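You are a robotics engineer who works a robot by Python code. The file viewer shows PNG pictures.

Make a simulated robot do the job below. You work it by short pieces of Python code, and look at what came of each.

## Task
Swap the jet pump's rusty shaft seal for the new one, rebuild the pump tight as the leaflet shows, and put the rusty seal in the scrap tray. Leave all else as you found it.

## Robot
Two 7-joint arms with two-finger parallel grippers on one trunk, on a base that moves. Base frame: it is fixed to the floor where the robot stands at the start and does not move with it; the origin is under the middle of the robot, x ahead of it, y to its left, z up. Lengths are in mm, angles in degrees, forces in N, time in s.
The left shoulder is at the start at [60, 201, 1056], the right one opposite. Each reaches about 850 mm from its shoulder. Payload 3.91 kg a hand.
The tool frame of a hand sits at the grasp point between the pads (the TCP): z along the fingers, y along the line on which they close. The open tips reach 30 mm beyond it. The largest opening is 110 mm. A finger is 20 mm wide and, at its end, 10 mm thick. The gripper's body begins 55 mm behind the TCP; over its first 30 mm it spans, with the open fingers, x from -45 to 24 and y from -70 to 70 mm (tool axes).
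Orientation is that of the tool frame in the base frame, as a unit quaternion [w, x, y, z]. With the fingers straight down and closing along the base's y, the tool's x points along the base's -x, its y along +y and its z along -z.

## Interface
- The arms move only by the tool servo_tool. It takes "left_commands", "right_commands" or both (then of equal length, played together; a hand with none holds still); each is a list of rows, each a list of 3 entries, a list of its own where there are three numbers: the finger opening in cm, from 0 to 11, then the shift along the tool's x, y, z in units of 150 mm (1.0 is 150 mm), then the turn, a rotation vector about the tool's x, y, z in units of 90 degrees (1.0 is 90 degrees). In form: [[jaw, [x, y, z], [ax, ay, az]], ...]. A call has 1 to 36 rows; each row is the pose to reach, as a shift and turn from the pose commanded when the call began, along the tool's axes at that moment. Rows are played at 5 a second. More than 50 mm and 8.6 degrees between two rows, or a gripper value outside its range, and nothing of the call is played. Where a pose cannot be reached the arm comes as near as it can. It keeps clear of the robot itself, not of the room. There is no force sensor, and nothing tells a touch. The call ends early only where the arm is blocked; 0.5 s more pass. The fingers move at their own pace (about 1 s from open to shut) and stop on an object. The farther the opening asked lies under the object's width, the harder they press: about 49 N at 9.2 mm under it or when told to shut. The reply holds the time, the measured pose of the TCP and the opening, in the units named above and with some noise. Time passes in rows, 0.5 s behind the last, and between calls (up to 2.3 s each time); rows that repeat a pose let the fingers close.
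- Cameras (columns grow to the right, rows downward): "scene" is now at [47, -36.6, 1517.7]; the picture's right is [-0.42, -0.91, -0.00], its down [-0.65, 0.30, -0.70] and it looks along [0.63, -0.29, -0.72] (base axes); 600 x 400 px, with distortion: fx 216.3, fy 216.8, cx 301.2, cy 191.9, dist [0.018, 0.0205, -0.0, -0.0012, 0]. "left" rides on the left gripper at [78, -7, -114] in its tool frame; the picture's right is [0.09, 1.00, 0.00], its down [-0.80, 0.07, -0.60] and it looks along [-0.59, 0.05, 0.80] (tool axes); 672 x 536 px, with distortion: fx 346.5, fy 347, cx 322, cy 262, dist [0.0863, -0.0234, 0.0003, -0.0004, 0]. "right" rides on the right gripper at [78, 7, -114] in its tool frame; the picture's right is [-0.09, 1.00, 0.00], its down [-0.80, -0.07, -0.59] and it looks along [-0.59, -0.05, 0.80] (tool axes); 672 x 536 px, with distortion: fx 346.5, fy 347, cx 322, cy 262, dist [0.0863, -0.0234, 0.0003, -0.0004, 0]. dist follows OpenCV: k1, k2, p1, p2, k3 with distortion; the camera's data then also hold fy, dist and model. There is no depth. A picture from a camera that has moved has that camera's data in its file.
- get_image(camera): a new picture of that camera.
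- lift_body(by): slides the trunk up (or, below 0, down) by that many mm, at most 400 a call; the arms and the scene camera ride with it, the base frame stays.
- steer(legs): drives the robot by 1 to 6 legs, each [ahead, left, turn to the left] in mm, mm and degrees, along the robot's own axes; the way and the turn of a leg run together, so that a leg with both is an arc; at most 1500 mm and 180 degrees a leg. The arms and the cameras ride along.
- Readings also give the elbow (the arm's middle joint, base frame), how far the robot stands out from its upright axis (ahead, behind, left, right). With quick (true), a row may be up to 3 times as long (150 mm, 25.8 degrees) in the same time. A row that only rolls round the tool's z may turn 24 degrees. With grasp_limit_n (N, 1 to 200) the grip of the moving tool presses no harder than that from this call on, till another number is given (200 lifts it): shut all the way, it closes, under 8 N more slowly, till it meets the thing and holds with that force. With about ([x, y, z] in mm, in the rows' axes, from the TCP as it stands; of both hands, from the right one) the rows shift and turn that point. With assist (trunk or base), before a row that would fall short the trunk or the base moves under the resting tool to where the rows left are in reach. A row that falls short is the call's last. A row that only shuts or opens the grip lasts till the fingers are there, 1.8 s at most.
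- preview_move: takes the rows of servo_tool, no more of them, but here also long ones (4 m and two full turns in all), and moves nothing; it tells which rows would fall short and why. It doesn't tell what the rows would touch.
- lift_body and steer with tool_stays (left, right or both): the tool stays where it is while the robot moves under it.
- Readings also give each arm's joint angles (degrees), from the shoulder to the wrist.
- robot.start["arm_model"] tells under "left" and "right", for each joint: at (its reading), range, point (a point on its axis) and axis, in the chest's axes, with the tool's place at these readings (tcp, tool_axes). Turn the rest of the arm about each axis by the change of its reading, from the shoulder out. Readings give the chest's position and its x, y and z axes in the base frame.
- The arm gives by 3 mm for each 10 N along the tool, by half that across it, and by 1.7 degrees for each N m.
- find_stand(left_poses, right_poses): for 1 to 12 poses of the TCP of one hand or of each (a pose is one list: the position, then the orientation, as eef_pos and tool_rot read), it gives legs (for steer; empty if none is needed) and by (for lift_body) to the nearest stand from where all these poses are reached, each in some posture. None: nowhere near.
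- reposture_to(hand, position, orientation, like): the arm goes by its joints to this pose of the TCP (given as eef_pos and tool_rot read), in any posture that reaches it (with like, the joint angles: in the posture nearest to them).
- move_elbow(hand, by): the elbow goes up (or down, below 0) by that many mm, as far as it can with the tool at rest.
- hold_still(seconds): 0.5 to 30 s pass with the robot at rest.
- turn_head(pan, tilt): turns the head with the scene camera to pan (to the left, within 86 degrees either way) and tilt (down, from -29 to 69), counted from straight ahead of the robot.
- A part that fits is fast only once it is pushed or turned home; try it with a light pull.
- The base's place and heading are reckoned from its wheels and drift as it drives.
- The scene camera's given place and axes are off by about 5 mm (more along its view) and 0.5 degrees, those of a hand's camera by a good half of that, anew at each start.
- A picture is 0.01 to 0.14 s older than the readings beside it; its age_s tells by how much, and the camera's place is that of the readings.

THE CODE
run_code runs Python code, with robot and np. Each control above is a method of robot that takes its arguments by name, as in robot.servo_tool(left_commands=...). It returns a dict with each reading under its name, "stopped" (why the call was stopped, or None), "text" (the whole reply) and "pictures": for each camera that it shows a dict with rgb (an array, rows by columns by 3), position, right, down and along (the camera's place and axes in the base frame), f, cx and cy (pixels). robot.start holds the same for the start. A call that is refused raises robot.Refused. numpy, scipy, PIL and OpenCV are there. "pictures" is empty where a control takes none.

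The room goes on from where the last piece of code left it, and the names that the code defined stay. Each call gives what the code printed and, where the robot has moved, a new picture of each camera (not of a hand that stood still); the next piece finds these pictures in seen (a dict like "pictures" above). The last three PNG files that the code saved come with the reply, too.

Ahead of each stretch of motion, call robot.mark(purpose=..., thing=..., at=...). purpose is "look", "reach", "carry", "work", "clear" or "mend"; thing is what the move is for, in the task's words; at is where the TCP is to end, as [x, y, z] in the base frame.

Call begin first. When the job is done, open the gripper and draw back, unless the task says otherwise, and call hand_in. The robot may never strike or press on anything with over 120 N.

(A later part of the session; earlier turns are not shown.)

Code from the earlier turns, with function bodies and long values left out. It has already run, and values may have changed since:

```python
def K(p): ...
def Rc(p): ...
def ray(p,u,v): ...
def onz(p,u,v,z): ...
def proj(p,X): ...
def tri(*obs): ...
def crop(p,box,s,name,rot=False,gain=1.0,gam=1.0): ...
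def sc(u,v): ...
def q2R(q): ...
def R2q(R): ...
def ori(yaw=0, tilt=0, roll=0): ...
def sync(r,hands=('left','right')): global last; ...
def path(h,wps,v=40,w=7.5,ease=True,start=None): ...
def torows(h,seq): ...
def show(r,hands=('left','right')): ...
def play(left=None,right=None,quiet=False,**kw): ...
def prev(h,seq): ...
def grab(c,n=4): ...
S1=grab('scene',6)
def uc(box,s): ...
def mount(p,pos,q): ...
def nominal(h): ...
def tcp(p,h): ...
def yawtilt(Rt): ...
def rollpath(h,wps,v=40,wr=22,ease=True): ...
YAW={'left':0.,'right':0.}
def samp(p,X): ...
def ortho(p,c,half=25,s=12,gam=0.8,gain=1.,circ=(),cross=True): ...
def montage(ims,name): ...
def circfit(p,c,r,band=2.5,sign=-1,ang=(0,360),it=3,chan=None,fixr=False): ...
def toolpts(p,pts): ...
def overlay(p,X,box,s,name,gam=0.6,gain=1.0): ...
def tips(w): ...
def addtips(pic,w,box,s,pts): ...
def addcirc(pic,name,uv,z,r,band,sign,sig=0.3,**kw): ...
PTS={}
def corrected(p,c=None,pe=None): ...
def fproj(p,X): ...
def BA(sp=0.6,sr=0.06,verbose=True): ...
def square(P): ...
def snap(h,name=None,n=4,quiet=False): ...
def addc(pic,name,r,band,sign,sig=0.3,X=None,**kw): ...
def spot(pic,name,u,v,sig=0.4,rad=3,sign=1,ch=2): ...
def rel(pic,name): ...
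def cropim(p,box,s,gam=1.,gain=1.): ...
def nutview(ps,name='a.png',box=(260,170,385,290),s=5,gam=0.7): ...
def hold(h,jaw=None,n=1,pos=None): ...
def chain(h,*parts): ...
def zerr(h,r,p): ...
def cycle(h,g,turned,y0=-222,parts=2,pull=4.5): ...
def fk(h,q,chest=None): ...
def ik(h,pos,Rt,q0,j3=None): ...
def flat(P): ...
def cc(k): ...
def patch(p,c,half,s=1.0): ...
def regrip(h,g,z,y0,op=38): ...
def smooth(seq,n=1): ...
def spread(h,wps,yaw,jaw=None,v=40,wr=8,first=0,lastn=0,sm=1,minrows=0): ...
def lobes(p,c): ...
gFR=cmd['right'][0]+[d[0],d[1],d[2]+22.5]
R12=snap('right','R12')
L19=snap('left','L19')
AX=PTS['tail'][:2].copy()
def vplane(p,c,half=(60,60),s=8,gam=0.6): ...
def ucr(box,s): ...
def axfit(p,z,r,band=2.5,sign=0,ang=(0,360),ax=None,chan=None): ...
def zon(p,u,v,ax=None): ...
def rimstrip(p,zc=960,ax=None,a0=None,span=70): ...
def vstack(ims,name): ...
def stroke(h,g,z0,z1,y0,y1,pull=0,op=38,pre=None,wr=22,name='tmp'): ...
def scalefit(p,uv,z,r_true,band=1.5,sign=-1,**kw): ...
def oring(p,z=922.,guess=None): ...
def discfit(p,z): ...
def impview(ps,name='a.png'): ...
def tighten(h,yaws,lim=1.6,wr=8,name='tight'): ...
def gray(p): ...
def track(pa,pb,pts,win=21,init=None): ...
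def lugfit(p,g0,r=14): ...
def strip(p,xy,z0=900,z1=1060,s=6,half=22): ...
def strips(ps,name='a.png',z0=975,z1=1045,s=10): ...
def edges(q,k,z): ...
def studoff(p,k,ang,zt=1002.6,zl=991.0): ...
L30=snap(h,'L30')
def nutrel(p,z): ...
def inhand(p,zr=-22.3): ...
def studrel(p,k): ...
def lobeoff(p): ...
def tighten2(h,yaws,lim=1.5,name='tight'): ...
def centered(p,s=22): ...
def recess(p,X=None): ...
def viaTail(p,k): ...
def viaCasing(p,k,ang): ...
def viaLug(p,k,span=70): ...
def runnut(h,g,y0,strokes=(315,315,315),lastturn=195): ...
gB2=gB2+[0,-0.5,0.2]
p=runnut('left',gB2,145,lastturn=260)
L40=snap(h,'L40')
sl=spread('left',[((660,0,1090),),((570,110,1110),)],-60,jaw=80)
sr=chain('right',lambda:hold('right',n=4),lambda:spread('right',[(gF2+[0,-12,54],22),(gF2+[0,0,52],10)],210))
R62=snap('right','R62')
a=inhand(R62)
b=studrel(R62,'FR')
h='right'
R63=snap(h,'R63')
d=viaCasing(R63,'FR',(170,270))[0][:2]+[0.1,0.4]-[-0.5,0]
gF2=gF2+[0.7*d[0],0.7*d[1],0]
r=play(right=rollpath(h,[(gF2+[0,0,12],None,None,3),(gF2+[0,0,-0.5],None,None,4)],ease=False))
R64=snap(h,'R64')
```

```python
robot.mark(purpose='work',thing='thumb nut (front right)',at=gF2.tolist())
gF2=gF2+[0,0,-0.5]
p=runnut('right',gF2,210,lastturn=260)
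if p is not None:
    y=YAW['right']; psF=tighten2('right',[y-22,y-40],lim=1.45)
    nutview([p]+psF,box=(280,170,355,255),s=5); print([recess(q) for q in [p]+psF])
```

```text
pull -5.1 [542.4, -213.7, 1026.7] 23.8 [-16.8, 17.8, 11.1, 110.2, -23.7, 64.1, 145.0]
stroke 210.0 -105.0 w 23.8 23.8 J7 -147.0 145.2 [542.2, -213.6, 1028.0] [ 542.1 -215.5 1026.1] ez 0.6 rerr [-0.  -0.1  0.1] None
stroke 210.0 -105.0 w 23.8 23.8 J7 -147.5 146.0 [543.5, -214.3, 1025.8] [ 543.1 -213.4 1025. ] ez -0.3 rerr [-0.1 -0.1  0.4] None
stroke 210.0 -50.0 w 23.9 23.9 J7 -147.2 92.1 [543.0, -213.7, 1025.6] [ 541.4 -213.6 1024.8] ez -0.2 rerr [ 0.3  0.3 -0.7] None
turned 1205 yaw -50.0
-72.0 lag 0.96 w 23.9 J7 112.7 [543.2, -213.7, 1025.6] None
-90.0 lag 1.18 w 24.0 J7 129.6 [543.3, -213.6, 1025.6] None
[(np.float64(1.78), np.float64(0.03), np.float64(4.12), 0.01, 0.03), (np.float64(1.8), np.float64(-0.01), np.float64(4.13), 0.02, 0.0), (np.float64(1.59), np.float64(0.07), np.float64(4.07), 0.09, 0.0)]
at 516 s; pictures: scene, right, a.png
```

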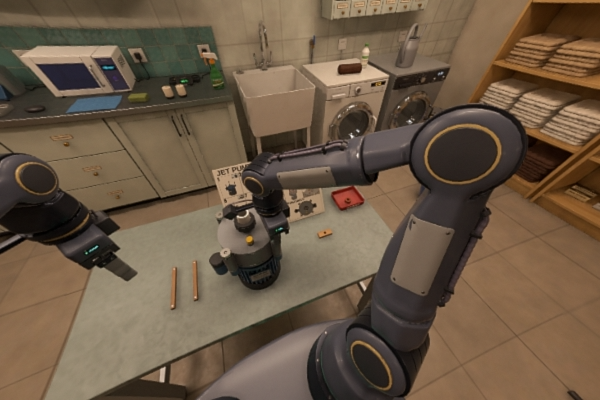

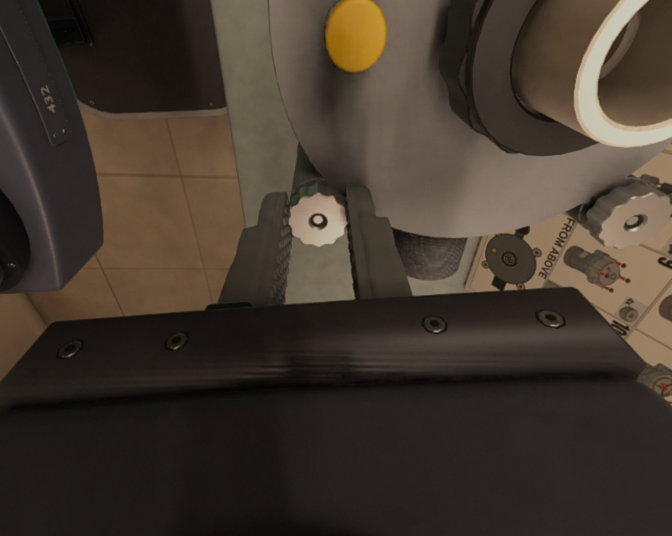

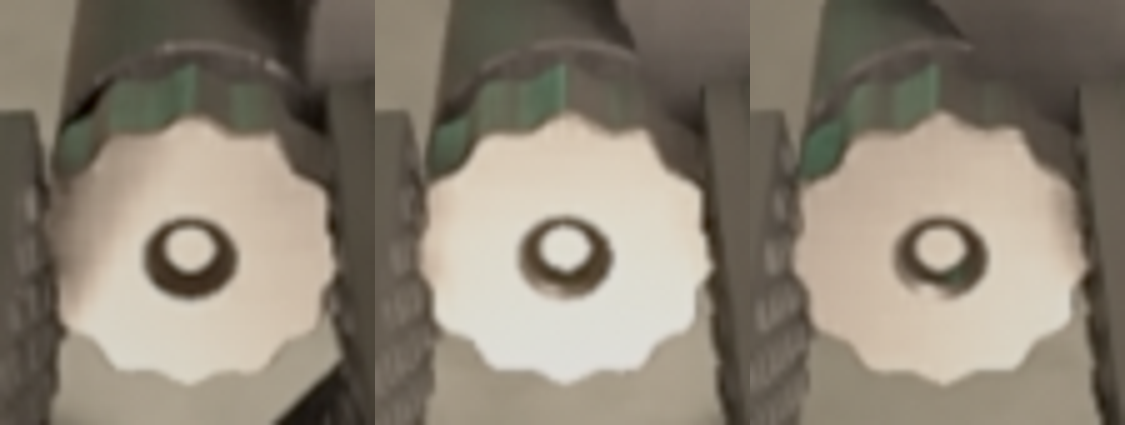

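```python
h='right'
robot.mark(purpose='clear',thing='jet pump',at=[560,-400,1110])
r=play(right=chain(h,lambda:rollpath(h,[(gF2,-88.9,None)],ease=False),lambda:hold(h,44),lambda:rollpath(h,[(gF2+[0,0,30],None,None,15),(gF2+[0,-10,75],None,None,25)],ease=False)),quiet=True); R65=snap(h,'R65')
r=play(right=spread(h,[((555,-310,1110),30),((560,-400,1110),25)],-20,jaw=100)); R66=snap(h,'R66'); S3=snap('scene','S3',8)
vstack([cropim(S1,(160,160,380,320),4,0.8),cropim(S3,(160,160,380,320),4,0.8)],'a.png')
montage([ortho(corrected(L19),[*AX,1028],45,6,0.5),ortho(corrected(L30),[*AX,1028],45,6,0.5),ortho(corrected(R65),[*AX,1028],45,6,0.5)],'b.png')
c=corrected(R65); print('plug',circfit(c,PTS['plug'],9,2.5,-1,chan=(1,1,-2)),PTS['plug'],'tail',circfit(c,PTS['tail'],16.5,2.5,-1),PTS['tail'])
cropim(R66,(380,0,672,260),3.5,0.6).rotate(180).save('c.png')
```

```text
R65 right camTCP [ 541.71 -224.05 1100.43] err [-0.69 -0.28 -0.37] rerr [0.14 0.14 0.06] yaw/tilt (-88.96, array([-0.14,  0.13]))
right pos [561.3, -402.0, 1110.6] err [ 1.3 -2.   0.6] rerr [-0.3  0.3  0. ] w 100.1 J [5.1, 4.7, 6.6, 96.9, -20.6, 79.7, 25.2]
R66 right camTCP [ 561.15 -401.15 1110.3 ] err [ 1.15 -1.15  0.3 ] rerr [-0.27  0.35  0.08] yaw/tilt (-20.08, array([-0.23,  0.37]))
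plug (array([ 558.16494631, -149.76264028, 1011.66993683]), np.float64(8.838640248033613), 0.10891306738287554) [ 558.14160779 -148.95418314 1011.66993683] tail (array([ 613.23344902, -154.20201438, 1058.20820503]), np.float64(16.61550559182), 0.13224353797012967) [ 613.22034921 -153.10766086 1058.20820503]
at 520 s; pictures: scene, right, a.png, b.png, c.png
```

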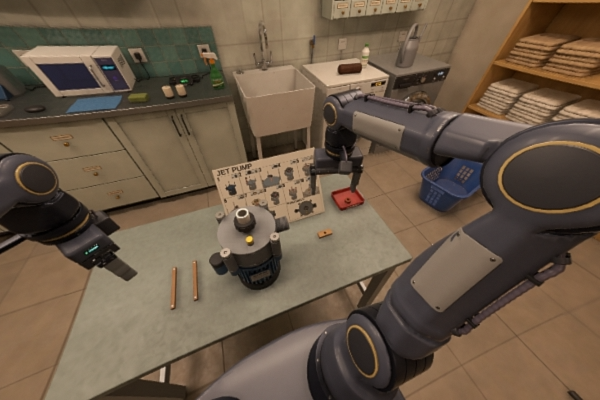

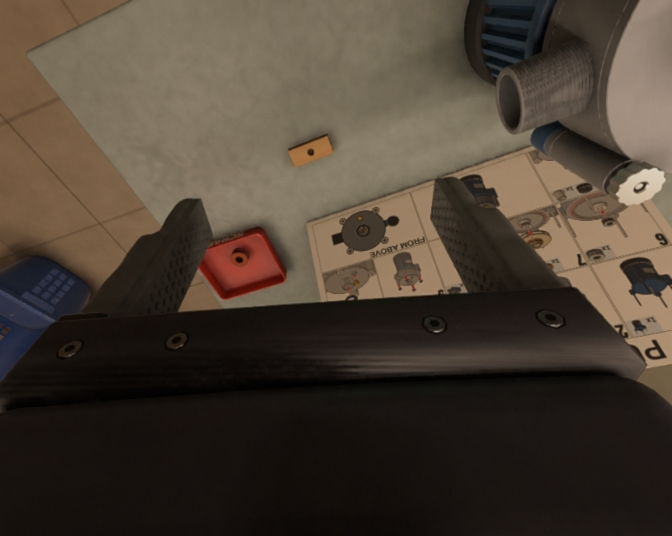

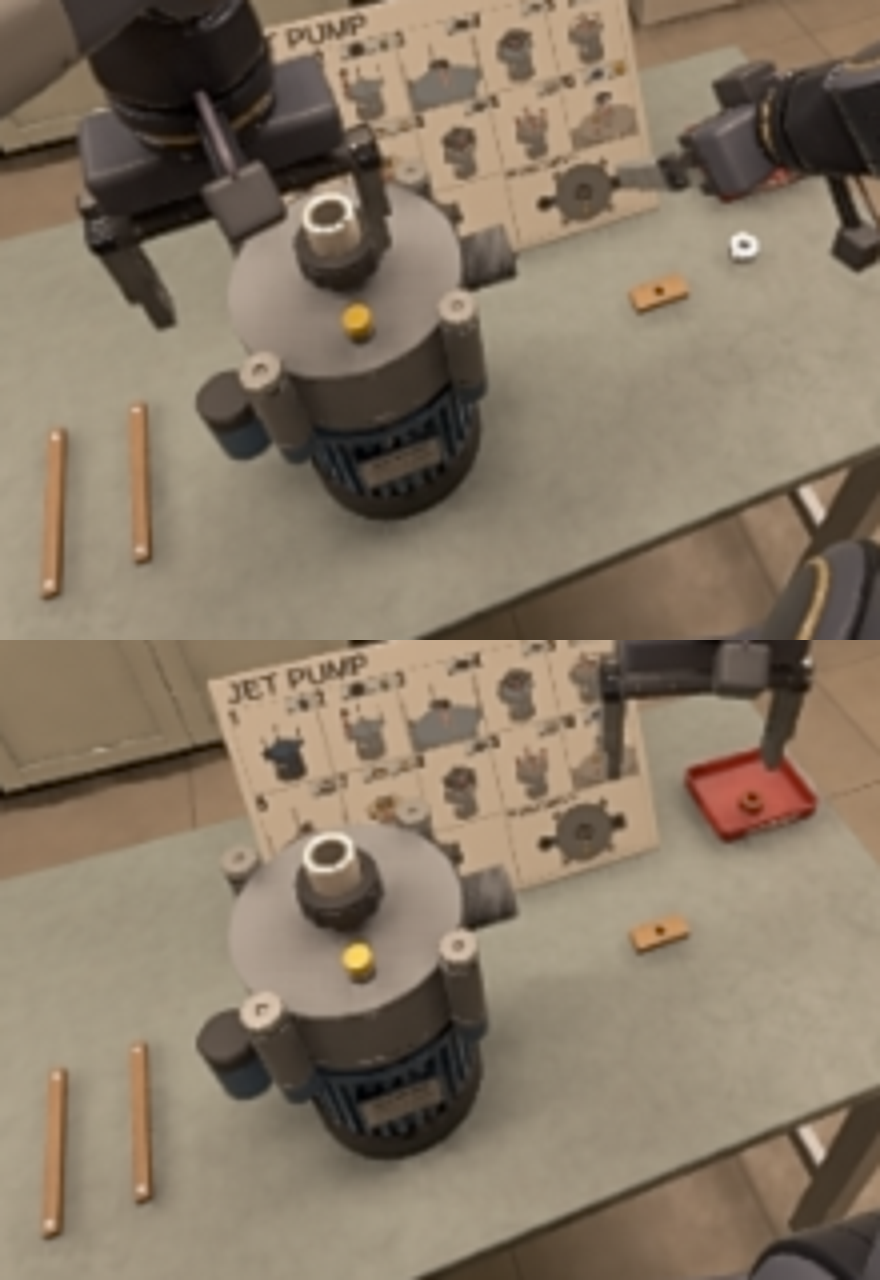

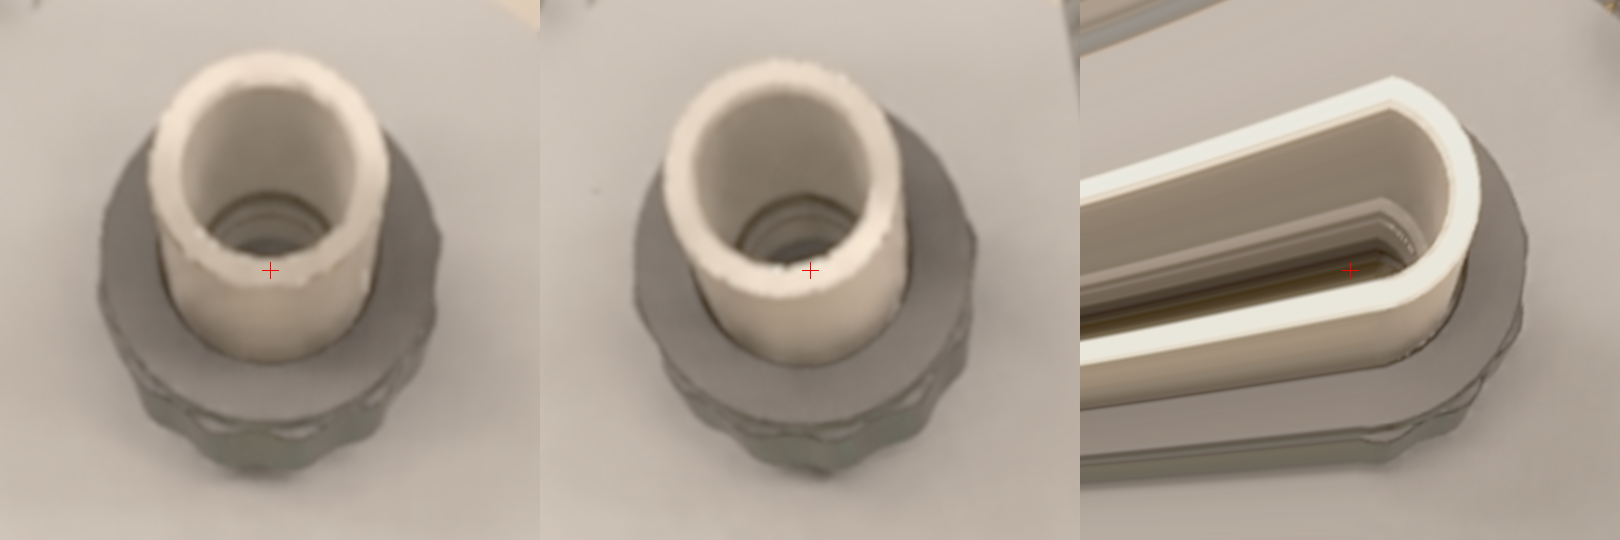

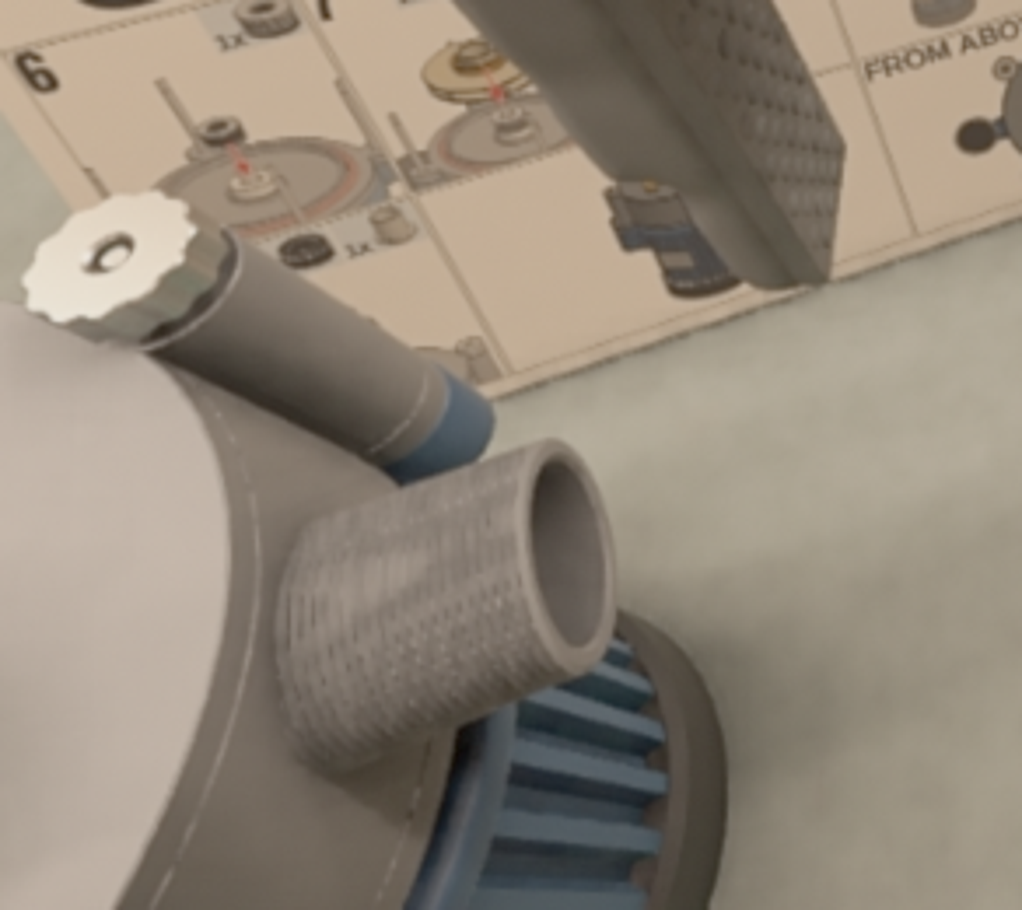

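Request:
hand_in()

```text
Handed in.
```

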